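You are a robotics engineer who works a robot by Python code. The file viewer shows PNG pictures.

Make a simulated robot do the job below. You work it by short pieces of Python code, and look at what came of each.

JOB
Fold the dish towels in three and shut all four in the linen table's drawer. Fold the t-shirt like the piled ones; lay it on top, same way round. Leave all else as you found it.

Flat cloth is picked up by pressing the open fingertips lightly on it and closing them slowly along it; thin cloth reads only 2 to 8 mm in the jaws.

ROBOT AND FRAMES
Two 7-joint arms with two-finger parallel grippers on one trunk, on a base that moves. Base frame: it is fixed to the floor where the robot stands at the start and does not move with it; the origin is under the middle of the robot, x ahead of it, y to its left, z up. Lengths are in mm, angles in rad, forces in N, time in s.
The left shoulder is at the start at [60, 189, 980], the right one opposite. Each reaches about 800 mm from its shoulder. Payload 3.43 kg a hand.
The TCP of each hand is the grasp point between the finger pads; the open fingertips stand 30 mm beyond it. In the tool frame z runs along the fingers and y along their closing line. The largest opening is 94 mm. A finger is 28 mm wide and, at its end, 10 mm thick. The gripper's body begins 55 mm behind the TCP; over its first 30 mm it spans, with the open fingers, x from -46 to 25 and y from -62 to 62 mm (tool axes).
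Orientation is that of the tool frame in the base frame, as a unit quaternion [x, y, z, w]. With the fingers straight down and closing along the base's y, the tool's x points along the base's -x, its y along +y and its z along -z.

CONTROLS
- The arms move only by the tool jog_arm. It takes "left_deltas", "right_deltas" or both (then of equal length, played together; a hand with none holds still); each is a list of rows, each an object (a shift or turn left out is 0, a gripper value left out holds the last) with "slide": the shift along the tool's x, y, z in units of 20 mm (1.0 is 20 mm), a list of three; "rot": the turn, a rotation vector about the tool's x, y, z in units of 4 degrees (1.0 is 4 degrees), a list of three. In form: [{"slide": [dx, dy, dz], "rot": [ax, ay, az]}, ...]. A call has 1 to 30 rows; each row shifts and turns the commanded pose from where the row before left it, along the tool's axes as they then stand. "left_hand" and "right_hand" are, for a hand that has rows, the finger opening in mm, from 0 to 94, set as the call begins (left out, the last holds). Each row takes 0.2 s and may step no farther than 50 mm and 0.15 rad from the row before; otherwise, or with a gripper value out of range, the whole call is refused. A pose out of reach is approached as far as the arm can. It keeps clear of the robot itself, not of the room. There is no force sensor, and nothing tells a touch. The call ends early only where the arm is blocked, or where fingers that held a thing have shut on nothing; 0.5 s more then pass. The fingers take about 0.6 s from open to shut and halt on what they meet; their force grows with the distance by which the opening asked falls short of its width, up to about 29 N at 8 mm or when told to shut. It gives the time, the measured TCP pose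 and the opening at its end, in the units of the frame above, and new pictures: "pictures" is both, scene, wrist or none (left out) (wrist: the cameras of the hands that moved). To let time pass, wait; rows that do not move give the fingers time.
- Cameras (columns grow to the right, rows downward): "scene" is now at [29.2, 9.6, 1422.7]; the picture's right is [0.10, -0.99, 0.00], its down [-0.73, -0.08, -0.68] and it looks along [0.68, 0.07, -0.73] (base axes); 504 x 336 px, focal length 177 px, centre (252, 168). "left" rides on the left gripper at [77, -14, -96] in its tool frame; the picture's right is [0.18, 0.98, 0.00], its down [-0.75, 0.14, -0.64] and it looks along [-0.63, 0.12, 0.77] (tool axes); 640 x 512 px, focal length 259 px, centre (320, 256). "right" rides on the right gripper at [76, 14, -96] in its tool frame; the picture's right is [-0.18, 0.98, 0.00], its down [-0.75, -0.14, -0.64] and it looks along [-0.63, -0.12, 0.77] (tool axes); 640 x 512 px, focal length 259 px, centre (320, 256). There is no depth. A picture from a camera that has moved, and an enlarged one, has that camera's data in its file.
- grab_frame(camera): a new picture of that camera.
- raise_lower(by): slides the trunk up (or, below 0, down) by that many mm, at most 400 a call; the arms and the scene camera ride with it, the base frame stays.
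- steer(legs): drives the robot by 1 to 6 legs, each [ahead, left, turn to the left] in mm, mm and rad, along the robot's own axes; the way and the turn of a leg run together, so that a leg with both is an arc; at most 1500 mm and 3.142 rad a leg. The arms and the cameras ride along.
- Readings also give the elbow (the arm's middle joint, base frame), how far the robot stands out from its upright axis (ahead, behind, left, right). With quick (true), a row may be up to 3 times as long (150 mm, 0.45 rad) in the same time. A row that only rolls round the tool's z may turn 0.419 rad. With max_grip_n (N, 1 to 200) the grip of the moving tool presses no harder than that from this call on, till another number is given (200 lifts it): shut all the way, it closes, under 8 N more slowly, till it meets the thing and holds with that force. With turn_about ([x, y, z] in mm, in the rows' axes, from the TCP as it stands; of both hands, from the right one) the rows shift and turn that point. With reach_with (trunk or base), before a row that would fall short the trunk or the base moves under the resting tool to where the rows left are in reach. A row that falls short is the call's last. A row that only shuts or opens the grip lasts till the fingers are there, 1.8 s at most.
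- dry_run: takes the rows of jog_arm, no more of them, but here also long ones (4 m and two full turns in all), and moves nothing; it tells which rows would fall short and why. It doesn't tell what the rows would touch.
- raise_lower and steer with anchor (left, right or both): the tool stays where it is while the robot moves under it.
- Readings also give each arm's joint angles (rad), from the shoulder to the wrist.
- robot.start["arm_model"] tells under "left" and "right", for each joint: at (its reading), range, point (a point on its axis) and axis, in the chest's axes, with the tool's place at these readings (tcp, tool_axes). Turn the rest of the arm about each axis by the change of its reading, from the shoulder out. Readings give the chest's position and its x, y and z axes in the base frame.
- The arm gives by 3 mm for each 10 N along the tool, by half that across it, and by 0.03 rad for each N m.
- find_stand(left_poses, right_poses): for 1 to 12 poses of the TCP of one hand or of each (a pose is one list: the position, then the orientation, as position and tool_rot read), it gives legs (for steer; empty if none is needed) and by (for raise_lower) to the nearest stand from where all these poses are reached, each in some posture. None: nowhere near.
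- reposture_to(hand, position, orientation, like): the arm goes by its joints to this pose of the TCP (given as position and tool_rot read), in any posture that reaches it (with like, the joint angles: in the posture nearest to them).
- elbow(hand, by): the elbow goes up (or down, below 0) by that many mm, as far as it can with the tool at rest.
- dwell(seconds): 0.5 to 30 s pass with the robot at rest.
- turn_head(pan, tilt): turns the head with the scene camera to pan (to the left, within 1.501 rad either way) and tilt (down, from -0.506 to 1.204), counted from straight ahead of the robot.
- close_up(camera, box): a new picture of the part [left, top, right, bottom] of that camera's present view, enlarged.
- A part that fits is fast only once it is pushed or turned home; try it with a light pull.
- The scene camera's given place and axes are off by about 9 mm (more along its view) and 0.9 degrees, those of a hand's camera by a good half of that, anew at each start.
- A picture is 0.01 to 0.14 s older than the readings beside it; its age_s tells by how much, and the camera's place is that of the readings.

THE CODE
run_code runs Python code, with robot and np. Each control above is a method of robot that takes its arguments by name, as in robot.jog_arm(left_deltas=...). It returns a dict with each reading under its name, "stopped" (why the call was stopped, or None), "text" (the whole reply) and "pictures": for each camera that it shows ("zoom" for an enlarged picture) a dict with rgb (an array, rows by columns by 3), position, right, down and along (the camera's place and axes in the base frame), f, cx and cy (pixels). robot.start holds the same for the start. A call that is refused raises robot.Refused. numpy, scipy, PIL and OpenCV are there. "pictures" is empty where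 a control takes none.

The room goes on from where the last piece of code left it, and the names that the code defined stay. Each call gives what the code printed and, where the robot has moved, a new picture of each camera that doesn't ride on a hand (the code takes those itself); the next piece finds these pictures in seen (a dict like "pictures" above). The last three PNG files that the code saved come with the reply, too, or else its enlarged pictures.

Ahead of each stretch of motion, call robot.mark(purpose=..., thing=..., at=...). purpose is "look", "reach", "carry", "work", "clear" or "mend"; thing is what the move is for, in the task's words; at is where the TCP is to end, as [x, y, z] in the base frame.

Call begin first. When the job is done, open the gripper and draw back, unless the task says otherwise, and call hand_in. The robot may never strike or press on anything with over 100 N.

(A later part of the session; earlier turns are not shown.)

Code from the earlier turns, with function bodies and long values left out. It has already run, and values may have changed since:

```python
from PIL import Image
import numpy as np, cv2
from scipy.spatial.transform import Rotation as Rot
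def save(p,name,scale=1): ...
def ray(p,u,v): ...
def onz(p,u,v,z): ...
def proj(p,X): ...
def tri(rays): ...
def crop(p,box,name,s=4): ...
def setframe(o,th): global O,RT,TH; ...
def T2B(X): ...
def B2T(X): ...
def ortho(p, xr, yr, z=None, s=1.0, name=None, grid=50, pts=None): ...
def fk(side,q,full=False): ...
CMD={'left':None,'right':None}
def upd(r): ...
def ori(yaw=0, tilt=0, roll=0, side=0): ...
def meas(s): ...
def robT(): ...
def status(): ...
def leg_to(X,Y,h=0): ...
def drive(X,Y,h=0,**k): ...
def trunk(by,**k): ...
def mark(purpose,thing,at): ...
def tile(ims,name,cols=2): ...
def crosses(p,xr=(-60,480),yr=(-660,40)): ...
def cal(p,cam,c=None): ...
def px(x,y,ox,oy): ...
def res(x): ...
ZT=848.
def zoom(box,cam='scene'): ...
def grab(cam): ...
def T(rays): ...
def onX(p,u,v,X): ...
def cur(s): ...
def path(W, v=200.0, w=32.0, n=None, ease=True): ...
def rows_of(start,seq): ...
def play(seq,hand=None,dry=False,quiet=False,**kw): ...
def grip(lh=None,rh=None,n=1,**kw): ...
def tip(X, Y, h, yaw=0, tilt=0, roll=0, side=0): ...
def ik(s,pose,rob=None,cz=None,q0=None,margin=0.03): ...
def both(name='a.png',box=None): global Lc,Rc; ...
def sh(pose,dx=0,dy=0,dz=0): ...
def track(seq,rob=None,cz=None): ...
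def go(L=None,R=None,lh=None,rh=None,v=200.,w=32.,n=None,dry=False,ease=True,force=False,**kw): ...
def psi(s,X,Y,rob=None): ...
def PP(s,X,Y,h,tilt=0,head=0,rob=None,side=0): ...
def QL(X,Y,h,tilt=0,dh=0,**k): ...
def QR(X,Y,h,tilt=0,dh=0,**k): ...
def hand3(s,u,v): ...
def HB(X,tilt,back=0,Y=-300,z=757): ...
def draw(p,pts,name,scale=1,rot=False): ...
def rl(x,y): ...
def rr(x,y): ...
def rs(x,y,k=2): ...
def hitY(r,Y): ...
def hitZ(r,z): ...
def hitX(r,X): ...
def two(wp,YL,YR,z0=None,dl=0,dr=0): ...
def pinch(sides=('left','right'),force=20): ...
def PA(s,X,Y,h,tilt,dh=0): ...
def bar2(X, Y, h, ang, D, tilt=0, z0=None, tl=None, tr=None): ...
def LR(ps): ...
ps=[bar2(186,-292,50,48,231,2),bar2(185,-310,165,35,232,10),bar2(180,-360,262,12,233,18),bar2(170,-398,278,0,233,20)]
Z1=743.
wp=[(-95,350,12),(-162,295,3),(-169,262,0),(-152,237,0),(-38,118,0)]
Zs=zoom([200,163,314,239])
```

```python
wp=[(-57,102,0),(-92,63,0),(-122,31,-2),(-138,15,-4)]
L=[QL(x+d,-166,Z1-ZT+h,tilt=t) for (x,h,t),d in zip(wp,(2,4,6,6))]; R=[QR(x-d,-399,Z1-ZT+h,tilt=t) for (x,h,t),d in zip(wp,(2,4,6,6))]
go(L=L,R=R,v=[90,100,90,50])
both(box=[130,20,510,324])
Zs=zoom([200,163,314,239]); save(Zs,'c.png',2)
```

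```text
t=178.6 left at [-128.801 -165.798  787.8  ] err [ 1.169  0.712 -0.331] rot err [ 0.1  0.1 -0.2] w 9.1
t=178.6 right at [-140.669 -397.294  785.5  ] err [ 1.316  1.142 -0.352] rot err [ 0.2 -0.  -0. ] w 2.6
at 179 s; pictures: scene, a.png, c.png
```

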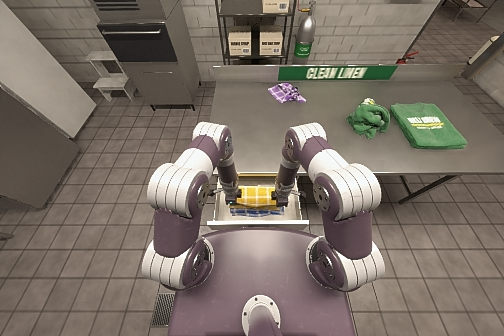

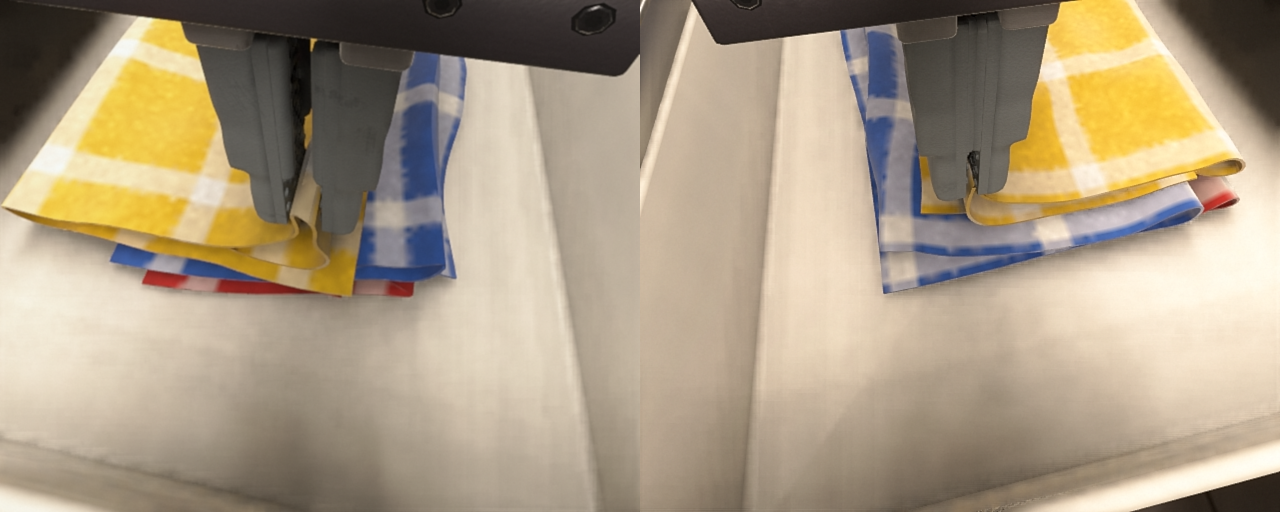

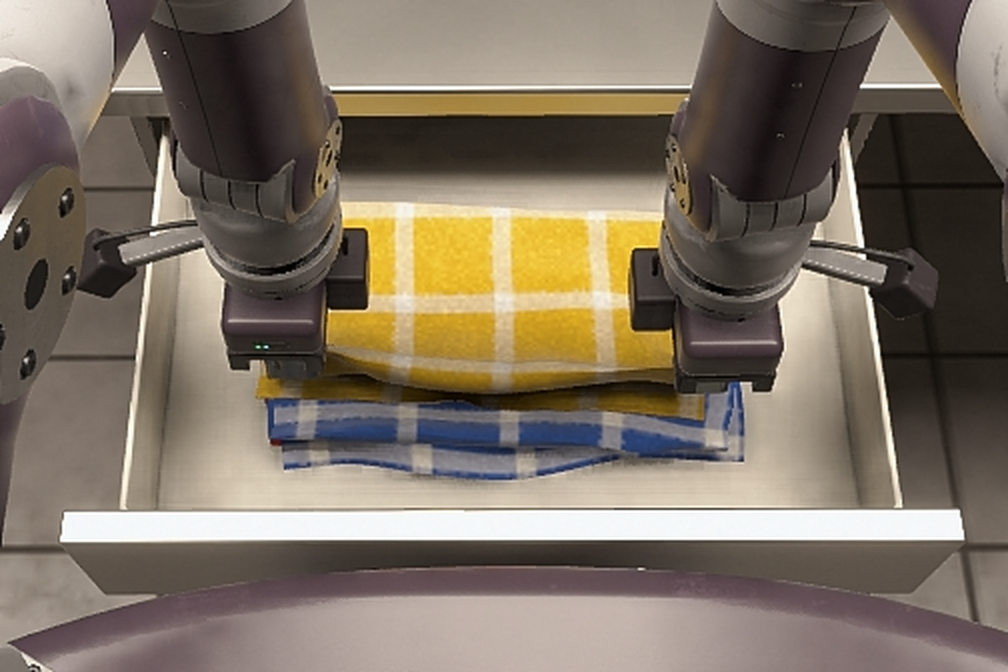

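```python
go(L=[QL(-139,-166,Z1-ZT+14,tilt=-4)],R=[QR(-148,-399,Z1-ZT+14,tilt=-4)],v=30)
mark('clear','yellow dish towel',[-120,-167,960])
wp=[(-155,13,-5),(-177,11,-7),(-179,32,-6),(-140,170,0)]
go(**two(wp,-166,-399,Z1,4,-4),lh=28,rh=28,v=[25,50,70,170])
both(box=[130,20,510,324])
Zs=zoom([200,163,314,239]); save(Zs,'c.png',2); status()
```

```text
t=179.2 left at [-135.43 -165.81  787.4 ] err [1.544 0.712 0.264] rot err [ 0.   0.  -0.2] w 9.1
t=179.2 right at [-145.051 -397.237  784.8  ] err [ 0.936  1.191 -0.056] rot err [0.2 0.  0.1] w 2.6
t=182.1 left at [-134.433 -165.499  942.6  ] err [ 1.567  0.501 -0.4  ] rot err [ 0.1  0.1 -0. ] w 28.1
t=182.1 right at [-142.384 -397.97   940.1  ] err [ 1.616  1.03  -0.6  ] rot err [-0.1 -0.1  0.1] w 27.6
t 182.1 robot [-472.368 -284.766   -0.005] chest z 1186.0
  left [-134.433 -165.499  942.6  ] z-axis [-0.002  0.001 -1.   ] y-axis [ 1.    -0.    -0.002] w 28.1 q [-0.239, 0.284, 0.651, 1.988, -0.01, 0.22, -1.318]
  right [-142.384 -397.97   940.1  ] z-axis [ 0.002 -0.001 -1.   ] y-axis [-1.    -0.001 -0.002] w 27.6 q [-0.283, 0.236, 0.733, 1.953, -0.005, 0.218, -1.29]
at 182 s; pictures: scene, a.png, c.png
```

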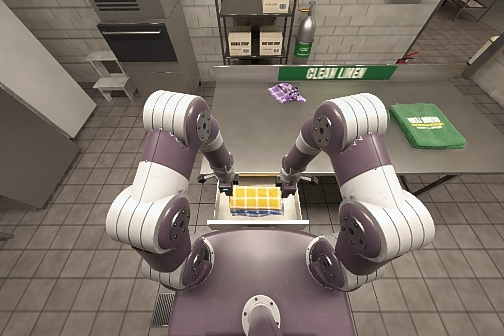

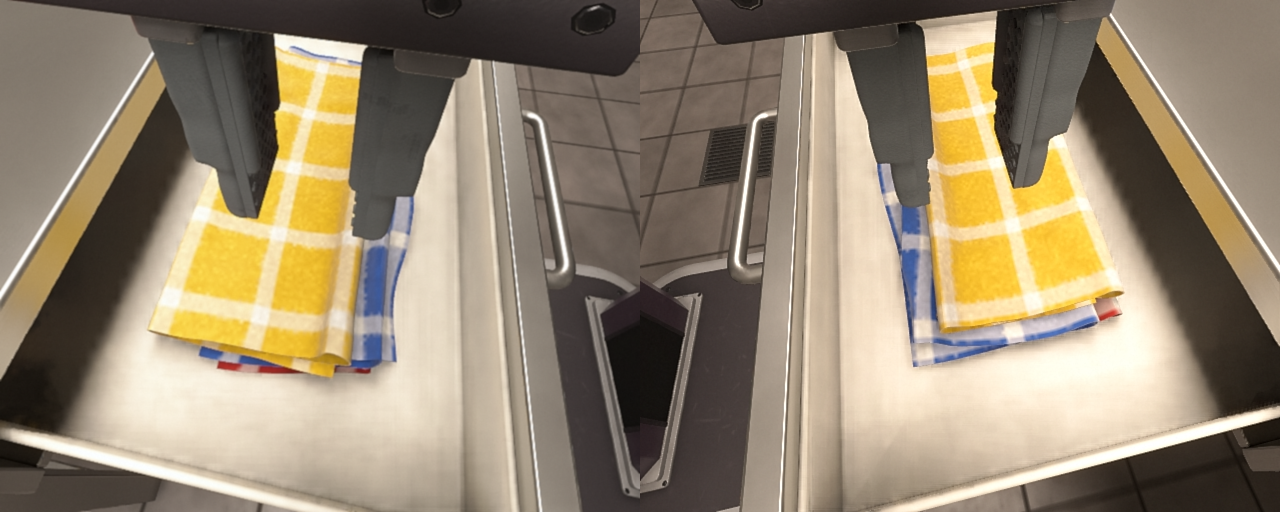

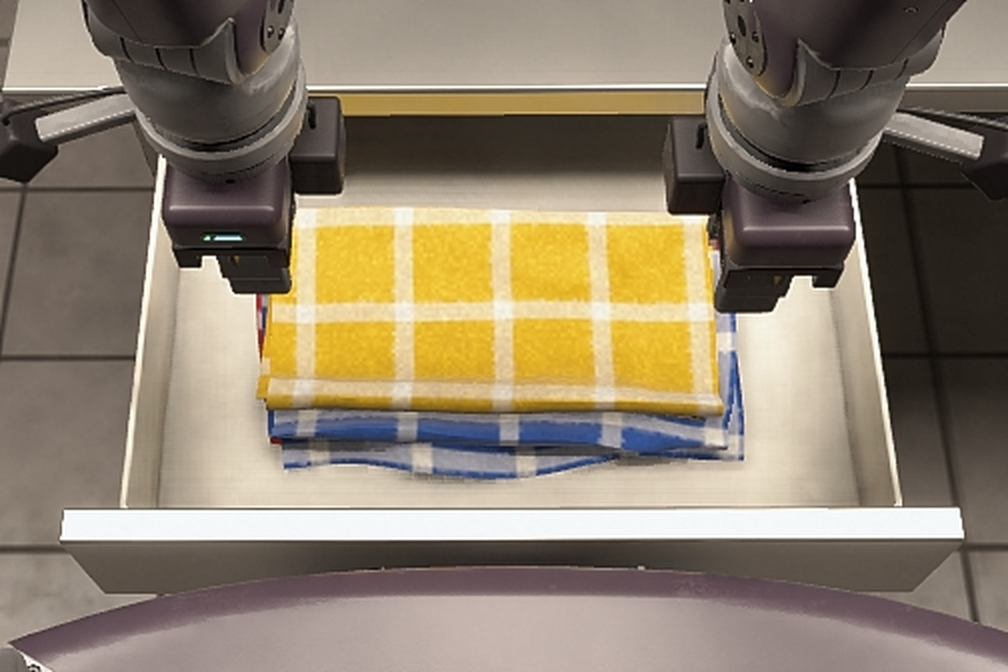

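```python
def drive2(pts):
    x0,y0,h0=robT(); legs=[]
    for X,Y,h in pts:
        d=Rot.from_euler('z',-h0).as_matrix()[:2,:2]@np.array([X-x0,Y-y0]); th=h-h0
        if abs(th)>1e-4:
            V=np.array([[np.sin(th),-(1-np.cos(th))],[1-np.cos(th),np.sin(th)]])/th; d=np.linalg.solve(V,d)
        legs.append([float(d[0]),float(d[1]),float(th)]); x0,y0,h0=X,Y,h
    r=upd(robot.steer(legs=legs)); CMD['left']=CMD['right']=None; return r
mark('reach','purple dish towel',[280,-590,940])
Zp1=zoom([262,78,310,110])
drive2([(-330,-700,0),(-70,-705,0)]); status()
S=grab('scene'); u,v=proj(S,T2B([630,-500,870])); print(u,v)
Zp2=zoom([u-42,v-28,u+42,v+28]); save(Zp2,'b.png',2); save(Zp1,'c.png',2)
both()
```

```text
t 186.9 robot [ -71.049 -698.167    0.007] chest z 1185.9
  left [ 266.564 -576.1    942.6  ] z-axis [-0.003  0.004 -1.   ] y-axis [ 1.     0.009 -0.003] w 28.1 q [-0.241, 0.283, 0.653, 1.99, -0.012, 0.218, -1.316]
  right [ 261.802 -808.469  940.2  ] z-axis [ 0.001  0.002 -1.   ] y-axis [-1.    -0.013 -0.001] w 27.6 q [-0.281, 0.236, 0.733, 1.953, 0.005, 0.22, -1.302]
222.5174175772614 135.45049079691435
at 187 s; pictures: scene, b.png, c.png, a.png
```

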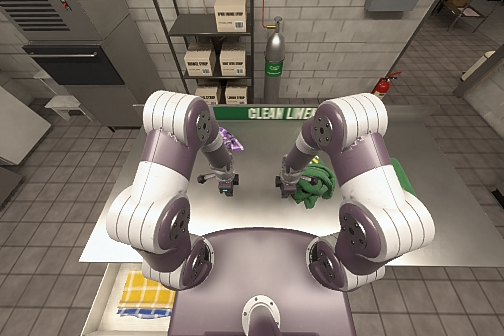

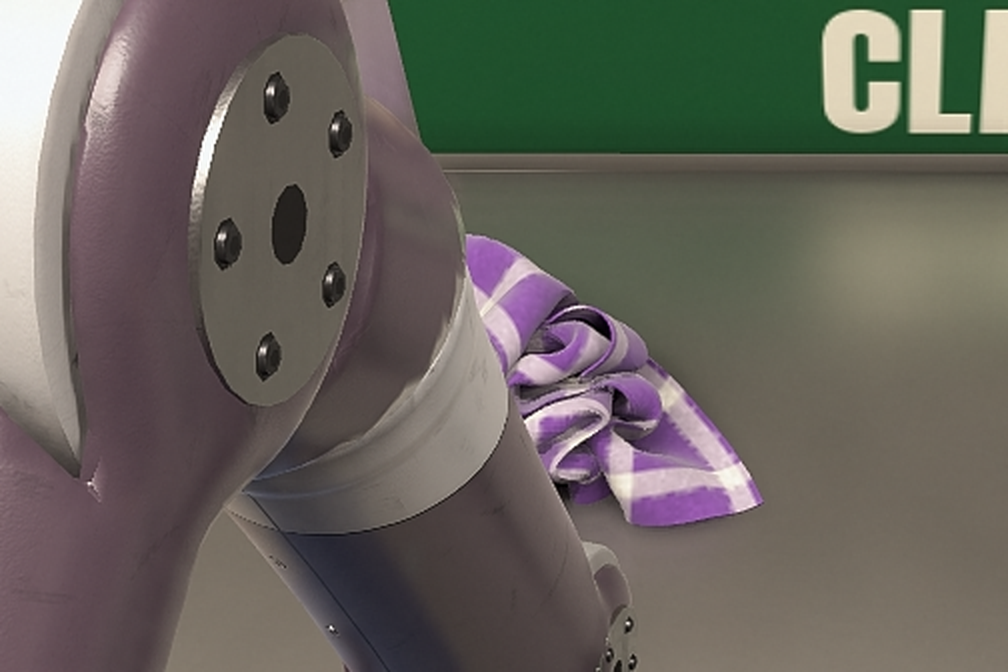

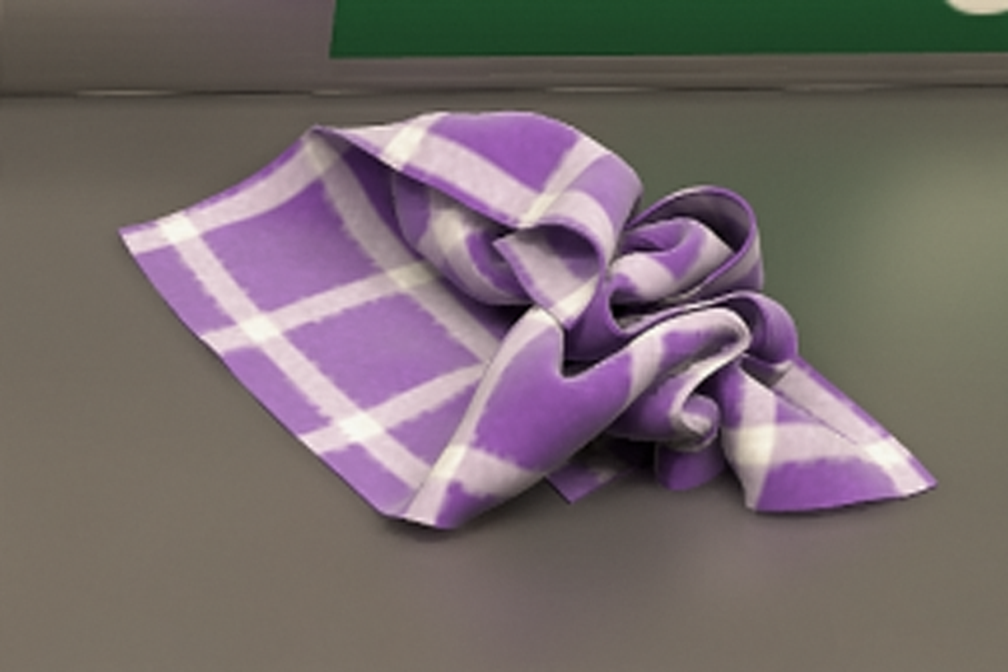

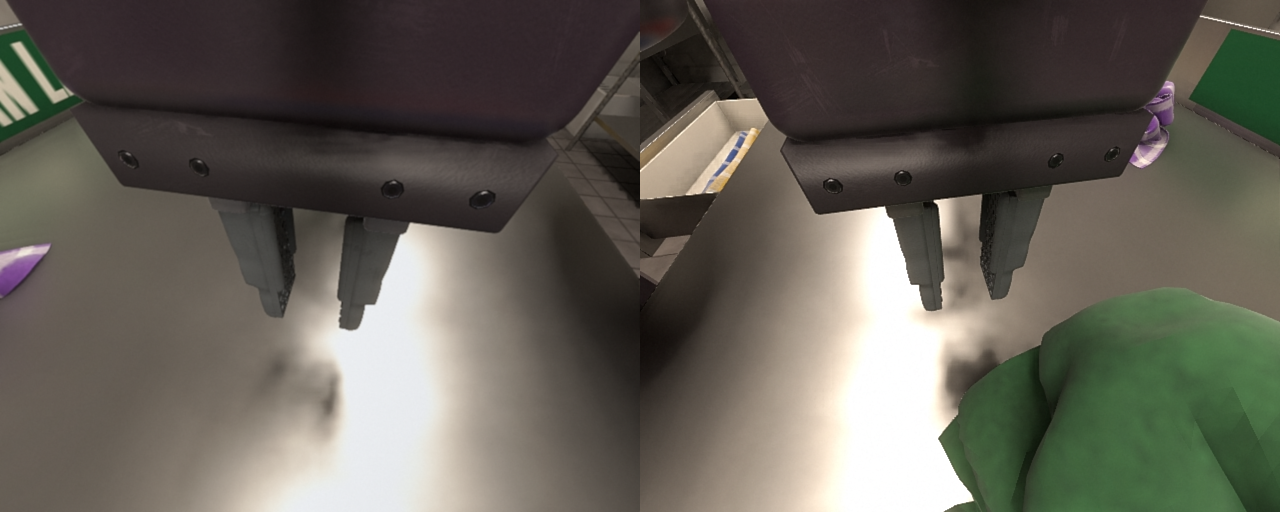

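```python
mark('reach','purple dish towel, corner',[672,-400,905])
print(go(L=[PA('left',690,-397,-2,36)],dry=True))
go(L=[PP('left',400,-520,105,8,-50),PP('left',590,-425,85,26,-5),PA('left',678,-399,32,33)],
   R=[PP('right',255,-805,85,0,90),PP('right',250,-790,110,0,85),PP('right',250,-780,120,0,80)],lh=32,rh=32,v=[200,200,140],w=38)
Lc=grab('left')
tile([Image.fromarray(Lc['rgb']).rotate(180),ortho(Lc,(620,750),(-480,-320),s=4,grid=10)],'a.png'); status()
```

```text
dry 18 rows: every row is in reach
left j5 [0.  0.1 0.2 0.3 0.4 0.5 0.5 0.6 0.6 0.7 0.7 0.6 0.6 0.5 0.3 0.2 0.  0. ] 
   j6 [0.2 0.2 0.2 0.2 0.2 0.2 0.2 0.2 0.2 0.2 0.2 0.2 0.2 0.2 0.2 0.3 0.3 0.4] 
   end [ 0.152  1.645 -0.099  0.534  0.002  0.435 -0.002  0.   ]
True
t=190.7 left at [ 661.792 -400.159  911.3  ] err [-0.072  1.41  -0.396] rot err [-0.1  0.1 -0.1] w 32.2
t=190.7 right at [ 250.816 -780.412  995.4  ] err [ 0.816 -0.412 -0.3  ] rot err [ 0.1 -0.2  0.2] w 31.5
t 190.7 robot [ -71.049 -698.167    0.007] chest z 1178.8
  left [ 661.792 -400.159  911.3  ] z-axis [ 0.536  0.083 -0.84 ] y-axis [-0.156  0.988 -0.001] w 32.2 q [0.157, 1.372, 0.096, 0.632, 0.009, 0.463, -0.016]
  right [ 250.816 -780.412  995.4  ] z-axis [ 0.004  0.002 -1.   ] y-axis [-0.985  0.17  -0.003] w 31.5 q [-0.389, 0.061, 0.642, 2.033, 0.003, 0.398, -1.004]
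at 191 s; pictures: scene, a.png
```

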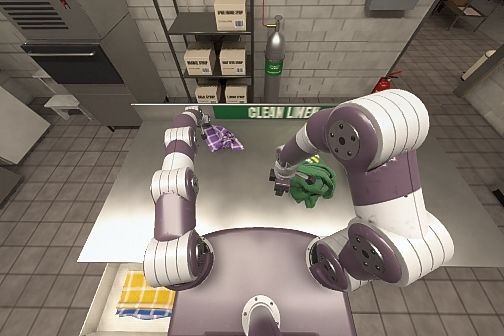

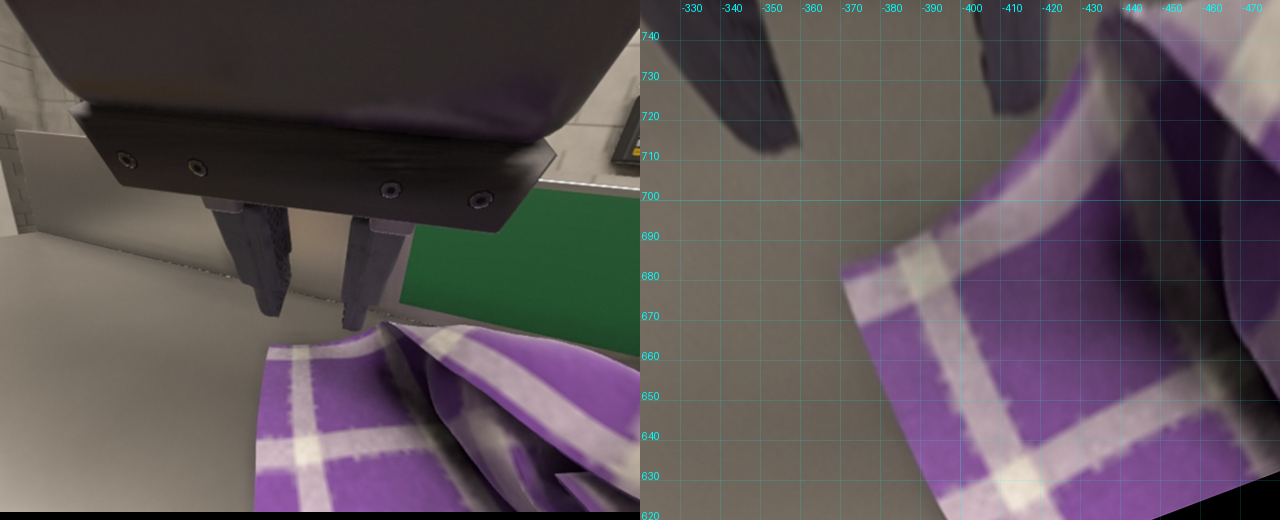

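```python
go(L=[PA('left',686,-401.5,-1.5,36)],v=50)
e=meas('left')[0]-CMD['left'][0]
if e[2]<1.0: go(L=[PA('left',686,-401.5,-3.5,36)],v=30)
mark('work','purple dish towel, pinch the corner',[668,-404,877])
pinch(('left',))
Lc=zoom([170,80,470,320],'left'); Image.fromarray(Lc['rgb']).rotate(180).save('a.png')
go(L=[PA('left',670,-410,60,40),PA('left',590,-470,230,50),PA('left',520,-520,400,60)],dry=True)
```

```text
t=192.1 left at [ 669.69  -403.634  879.9  ] err [1.119 0.547 2.076] rot err [-0.1 -0.1  0.2] w 32.2
t=194.0 left at [ 670.328 -403.685  879.9  ] err [1.757 0.495 2.076] rot err [ 0.1 -0.2  0.3] w 2.6
dry 13 rows: every row is in reach
left j5 [ 0.   0.   0.   0.1 -0.2 -0.1 -0.  -0.  -0.  -0.  -0.1 -0.1 -0.1] 
   j6 [ 0.3  0.2  0.1  0.1 -0.  -0.1 -0.1 -0.1 -0.1 -0.1 -0.1 -0.  -0. ] 
   end [-0.026  0.07   0.139  1.907 -0.09  -0.02   0.089  0.   ]
at 194 s; pictures: scene, a.png
```

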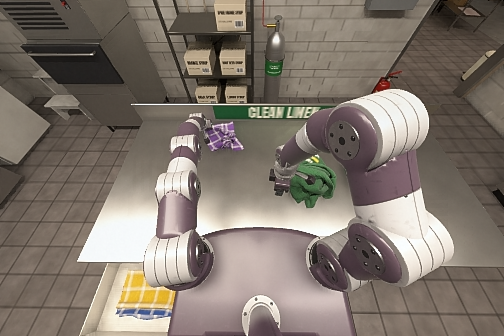

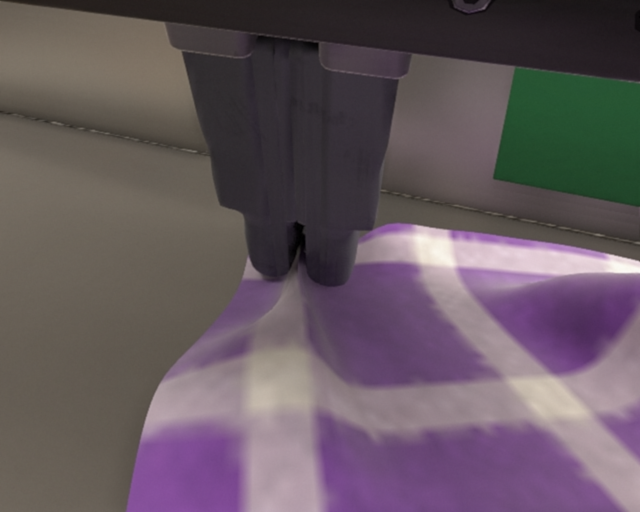

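```python
Zs=zoom([180,107,264,163]); save(Zs,'b.png',2)
```

```text
at 194 s; pictures: b.png
```

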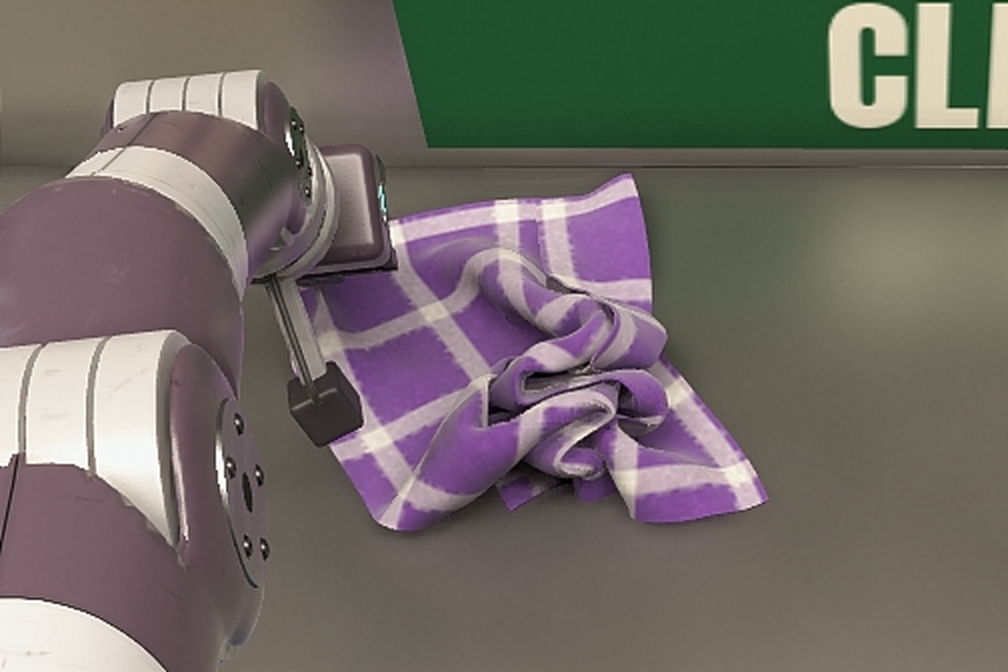

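```python
mark('work','purple dish towel, lift it open',[520,-520,1290])
go(L=[PA('left',675,-408,60,38),PA('left',620,-470,230,42),PA('left',545,-540,420,48)],lh=0,max_grip_n=20,v=[120,200,200])
Zs=zoom([170,70,320,190]); save(Zs,'b.png',2); both(); status()
```

```text
t=198.3 left at [ 522.446 -538.314 1297.7  ] err [-0.294  0.436  0.708] rot err [ 0.  -0.2  0.1] w 2.3
t 198.3 robot [ -71.049 -698.167    0.007] chest z 1178.9
  left [ 522.446 -538.314 1297.7  ] z-axis [ 0.744 -0.041 -0.667] y-axis [0.055 0.998 0.   ] w 2.3 q [-0.058, 0.119, 0.257, 1.457, 0.003, 0.466, -0.005]
  right [ 250.787 -780.19   995.7  ] z-axis [ 0.002  0.003 -1.   ] y-axis [-0.985  0.17  -0.002] w 31.5 q [-0.389, 0.063, 0.641, 2.03, 0.003, 0.401, -1.007]
at 199 s; pictures: scene, b.png, a.png
```

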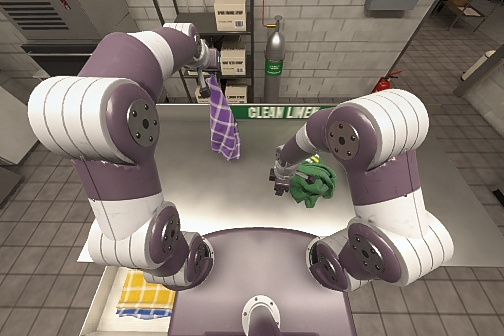

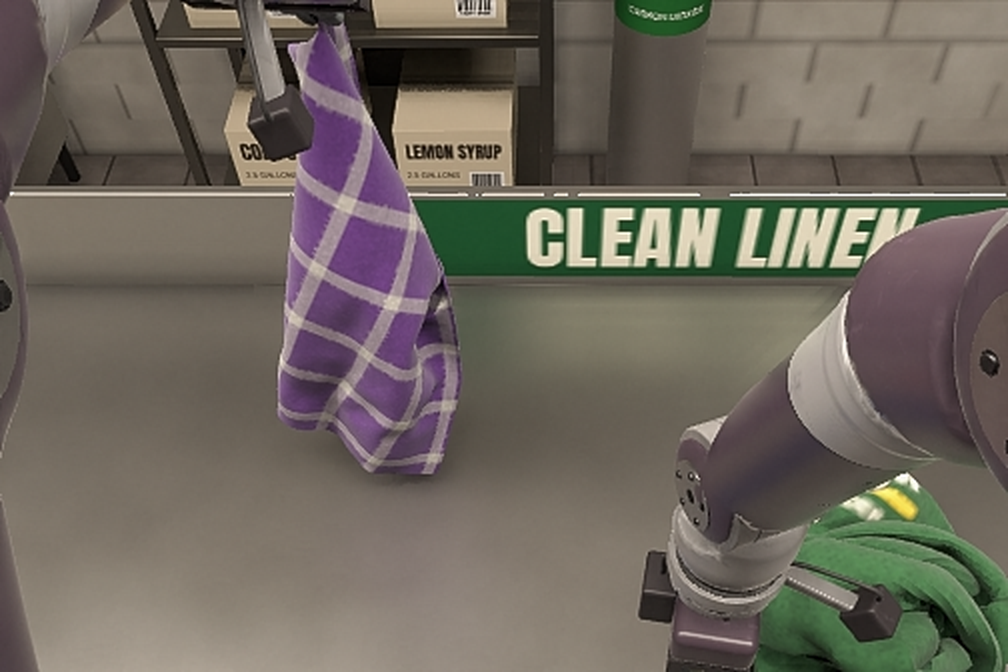

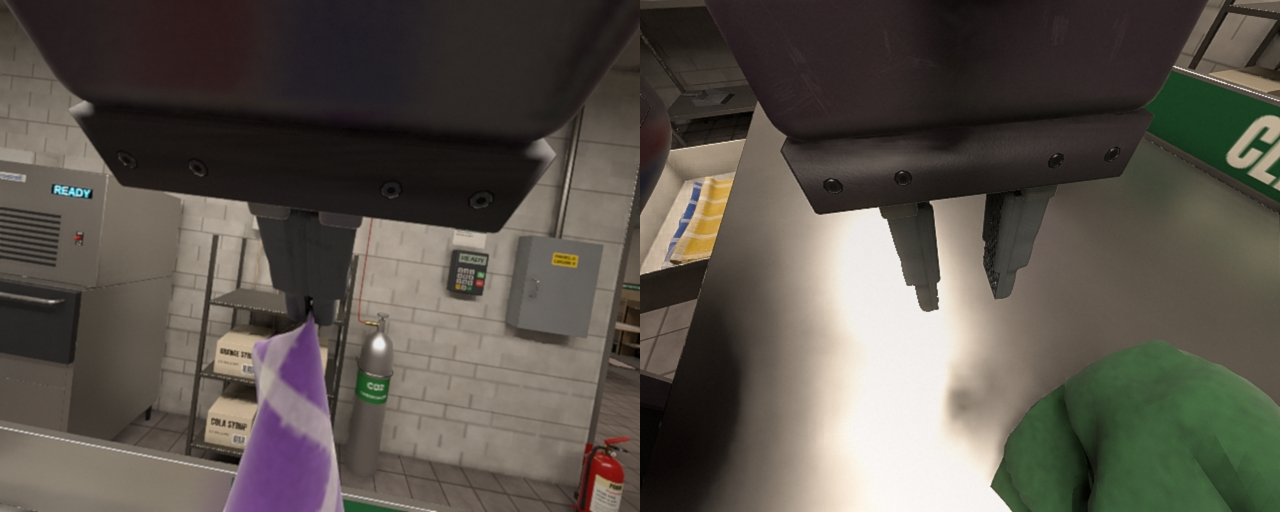

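```python
mark('work','purple dish towel, lay it out',[215,-395,892])
go(L=[PP('left',575,-625,425,46,-20),PP('left',510,-597,352,38,-25),PP('left',370,-500,185,18,-25),PP('left',235,-408,30,0,-25),PP('left',205,-388,14,0,-25)],v=[130,150,220,220,120])
Zs=zoom([150,115,315,225]); save(Zs,'c.png',2); ortho(Zs,(120,720),(-850,-250),s=1.5,name='b.png'); both(); status()
```

```text
t=203.8 left at [ 204.467 -387.317  891.7  ] err [-0.533  0.683 -0.3  ] rot err [-0.1 -0.1  0.1] w 2.3
t 203.8 robot [ -71.049 -698.167    0.007] chest z 1178.9
  left [ 204.467 -387.317  891.7  ] z-axis [ 0.002 -0.002 -1.   ] y-axis [ 0.422  0.907 -0.001] w 2.3 q [0.517, 0.258, 0.89, 1.946, 0.061, 0.044, -1.019]
  right [ 250.646 -779.802  995.7  ] z-axis [ 0.004  0.002 -1.   ] y-axis [-0.985  0.17  -0.003] w 31.5 q [-0.389, 0.065, 0.641, 2.03, 0.005, 0.401, -1.007]
at 204 s; pictures: scene, c.png, b.png, a.png
```

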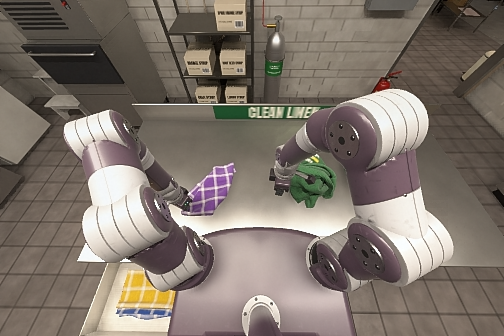

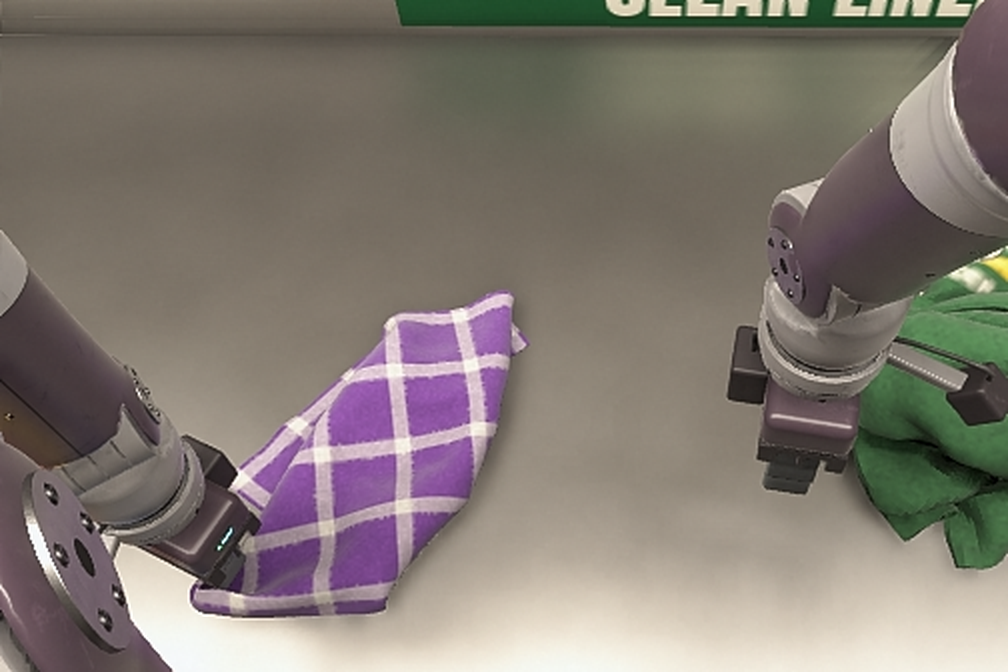

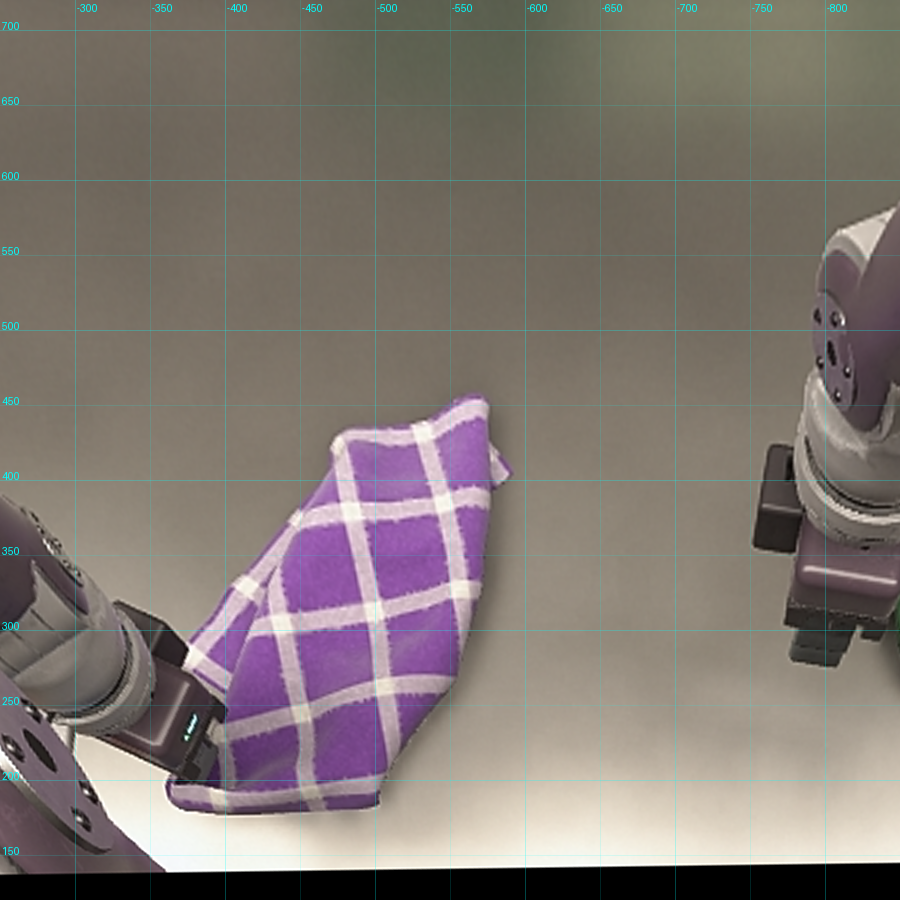

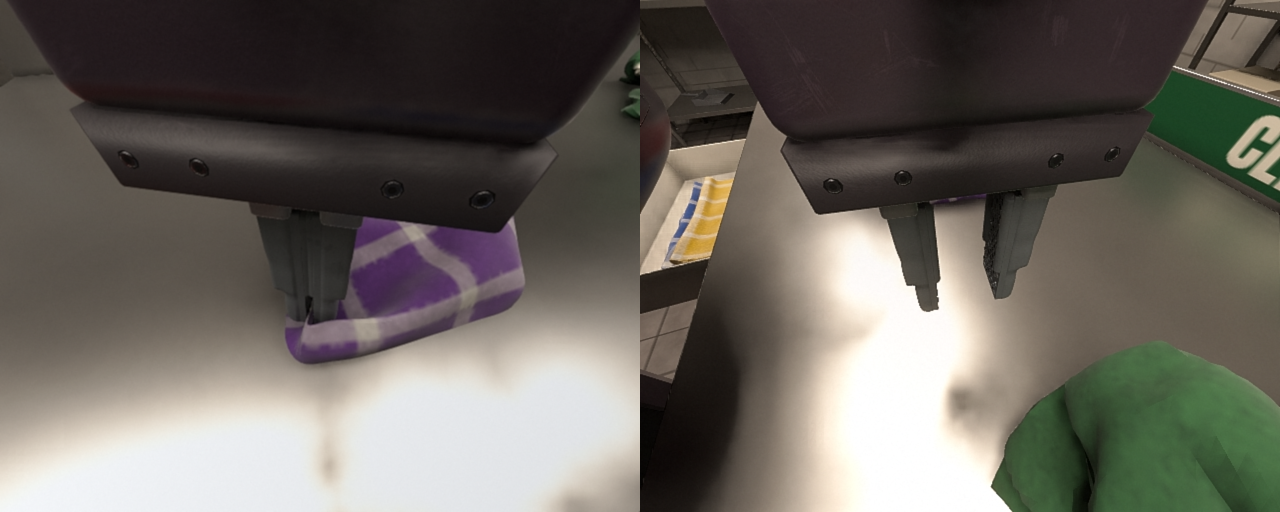

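```python
Zs=zoom([172,152,256,220]); save(Zs,'c.png',2.5)
Z2=zoom([210,155,252,183]); save(Z2,'b.png',2)
Lc=zoom([90,100,390,340],'left'); Image.fromarray(Lc['rgb']).rotate(180).resize((960,768)).save('a.png')
```

```text
at 204 s; pictures: c.png, b.png, a.png
```

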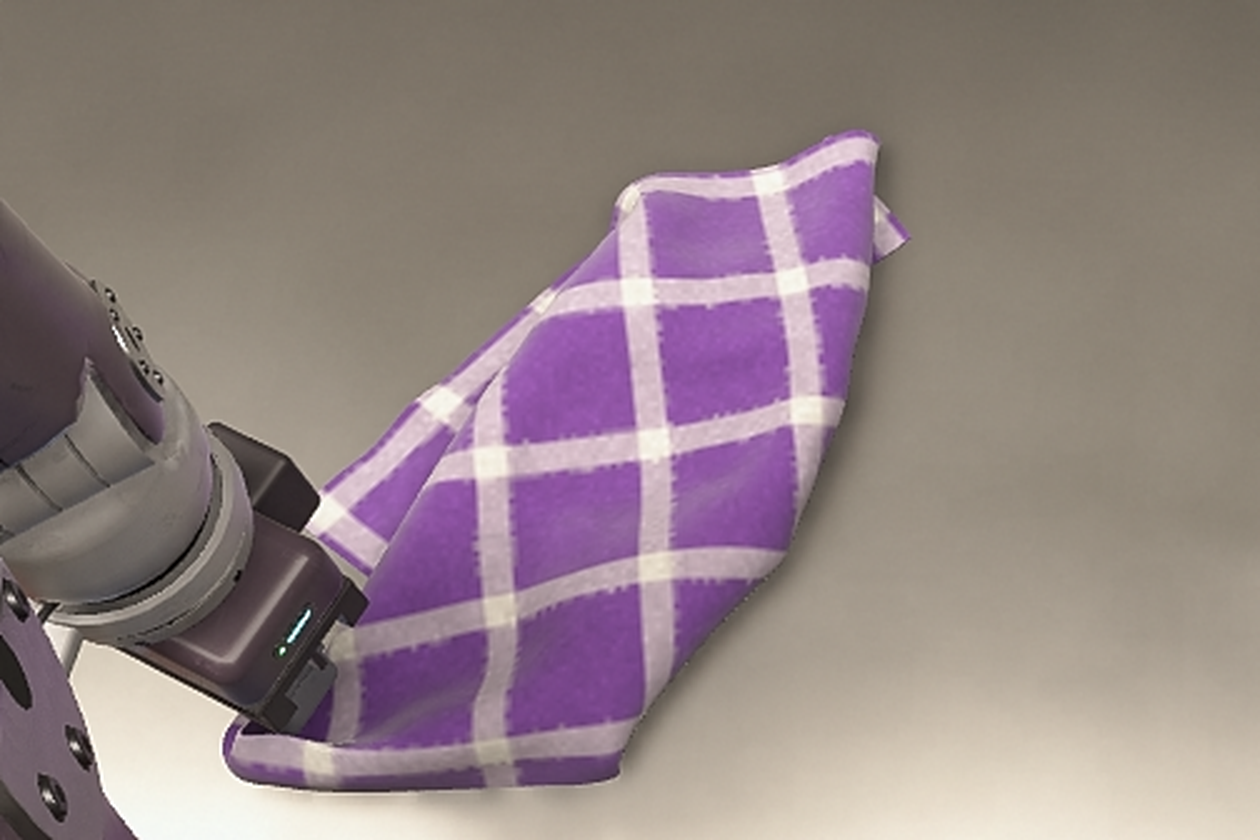

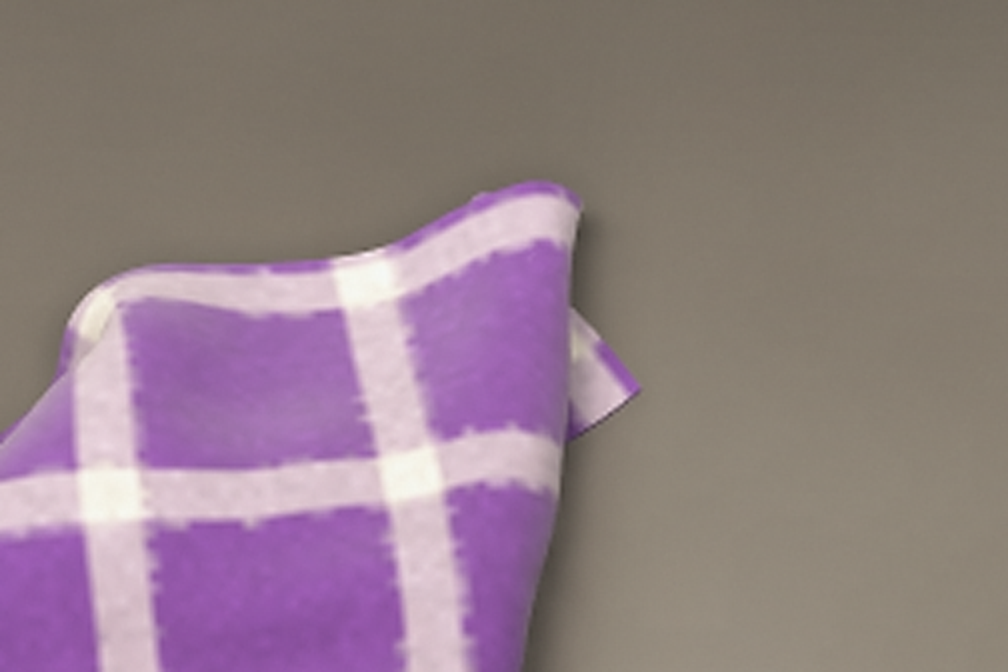

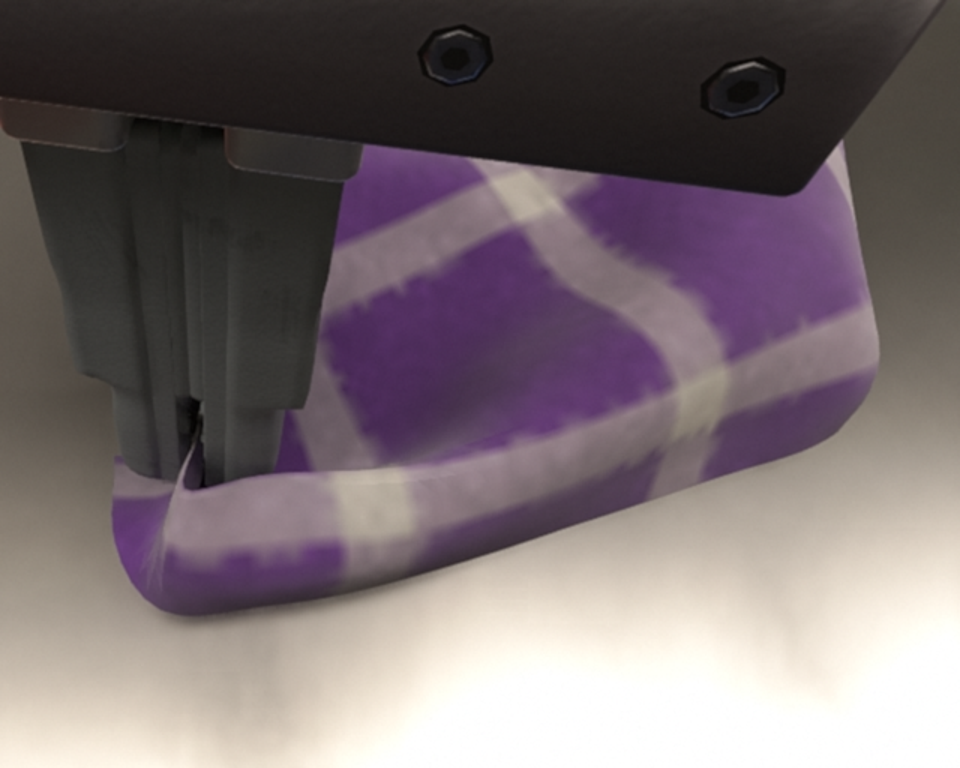

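```python
mark('work','purple dish towel, draw the edge straight',[75,-388,892])
drive(-200,-700); status()
Zs=zoom([150,130,285,220]); save(Zs,'c.png',2.5); ortho(Zs,(30,520),(-700,-250),s=2,name='b.png')
```

```text
t 205.2 robot [-194.491 -699.602   -0.002] chest z 1179.0
  left [  82.568 -391.572  891.3  ] z-axis [ 0.    -0.002 -1.   ] y-axis [ 0.431  0.902 -0.002] w 2.3 q [0.513, 0.258, 0.888, 1.946, 0.061, 0.045, -1.018]
  right [ 124.919 -784.107  994.7  ] z-axis [-0.002  0.001 -1.   ] y-axis [-0.983  0.181  0.002] w 31.5 q [-0.387, 0.068, 0.641, 2.025, 0.005, 0.405, -1.007]
at 205 s; pictures: scene, c.png, b.png
```

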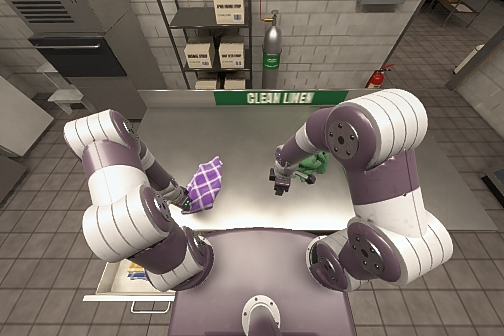

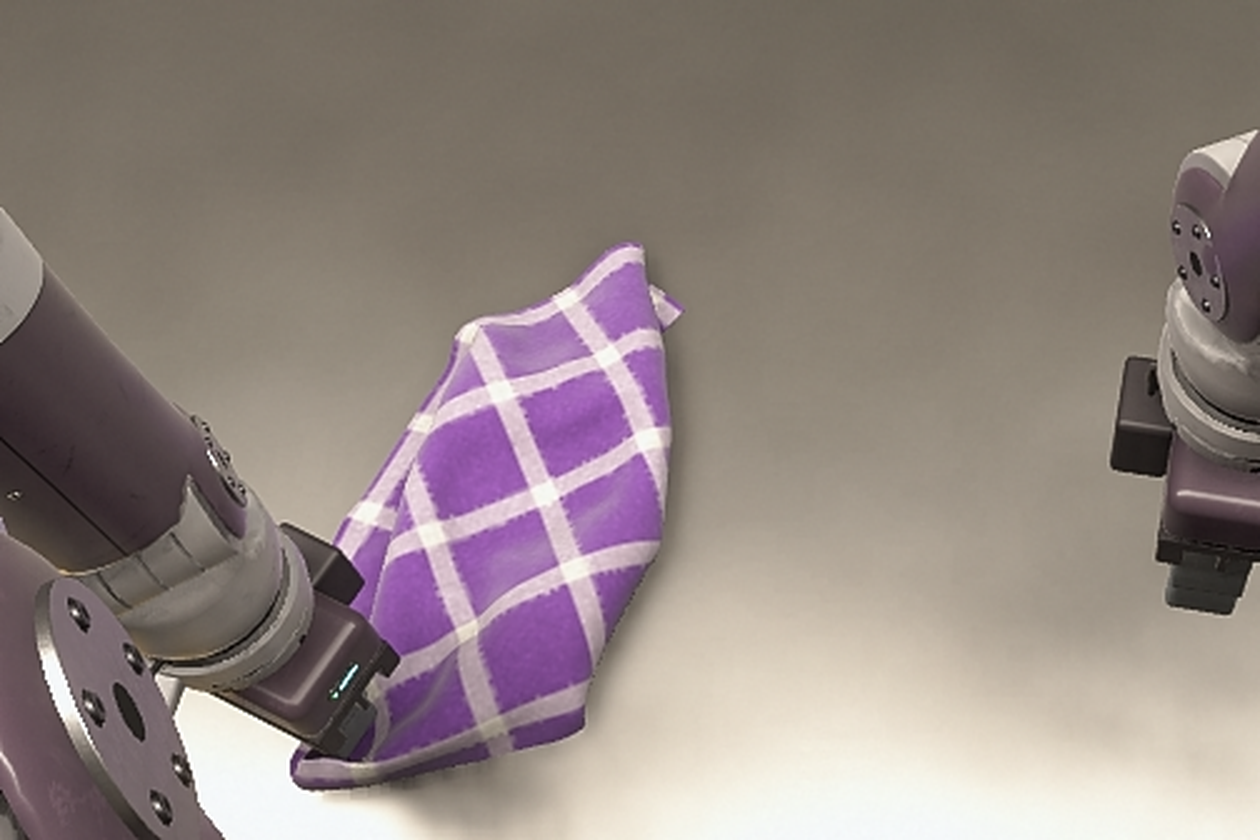

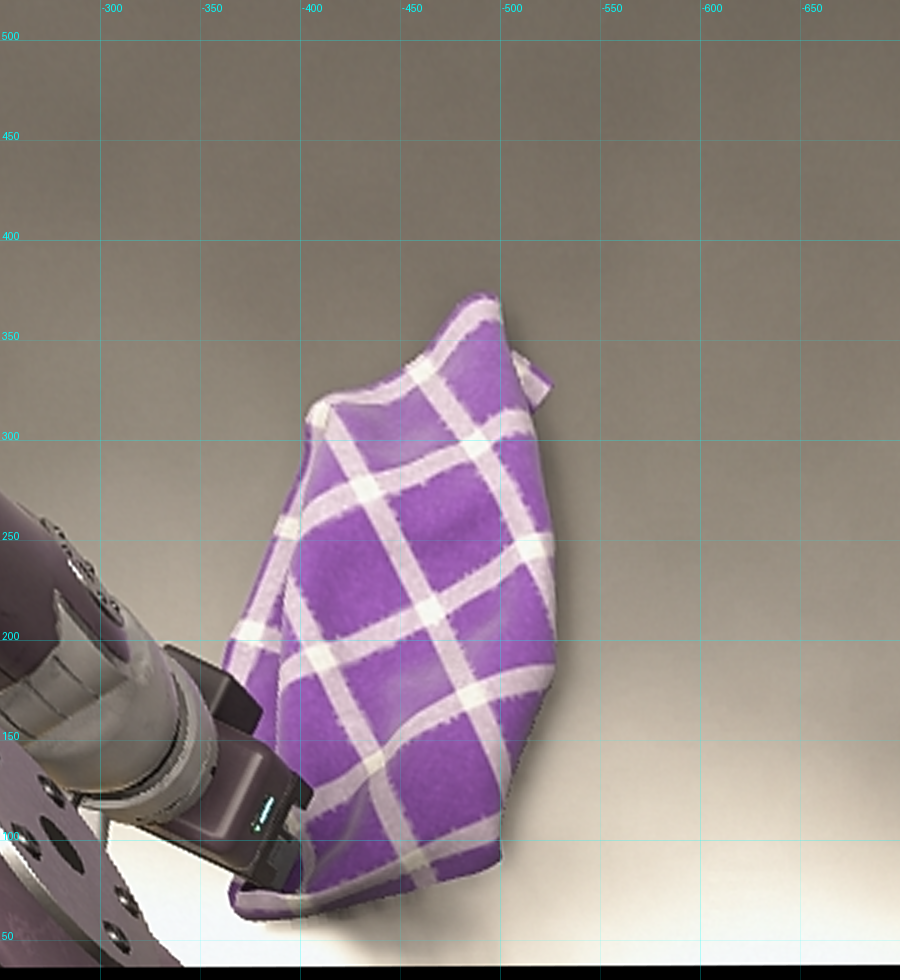

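```python
mark('mend','purple dish towel, take the long edge instead',[130,-335,930])
go(L=[PP('left',80,-390,17,0,-25),PP('left',85,-375,55,0,-22),PP('left',125,-320,62,0,0)],lh=36,v=[10,90,130])
Zs=zoom([150,130,285,220]); save(Zs,'c.png',2.5); ortho(Zs,(30,420),(-600,-250),s=2.5,name='b.png')
Lc=grab('left'); tile([Image.fromarray(Lc['rgb']).rotate(180),ortho(Lc,(40,240),(-480,-280),s=2.5,grid=10)],'a.png'); status()
```

```text
t=208.5 left at [ 122.355 -320.052  941.3  ] err [-2.645 -0.052  1.3  ] rot err [-0.1 -0.  -0.3] w 36.4
t 208.5 robot [-194.574 -699.657   -0.002] chest z 1175.9
  left [ 122.355 -320.052  941.3  ] z-axis [ 0.001 -0.002 -1.   ] y-axis [ 0.005  1.    -0.002] w 36.4 q [0.642, 0.26, 0.731, 1.785, 0.003, 0.365, -0.648]
  right [ 122.228 -783.874  995.6  ] z-axis [ 0.001  0.002 -1.   ] y-axis [-0.983  0.181 -0.001] w 31.5 q [-0.387, 0.072, 0.62, 2.037, 0.005, 0.412, -1.009]
at 208 s; pictures: scene, c.png, b.png, a.png
```

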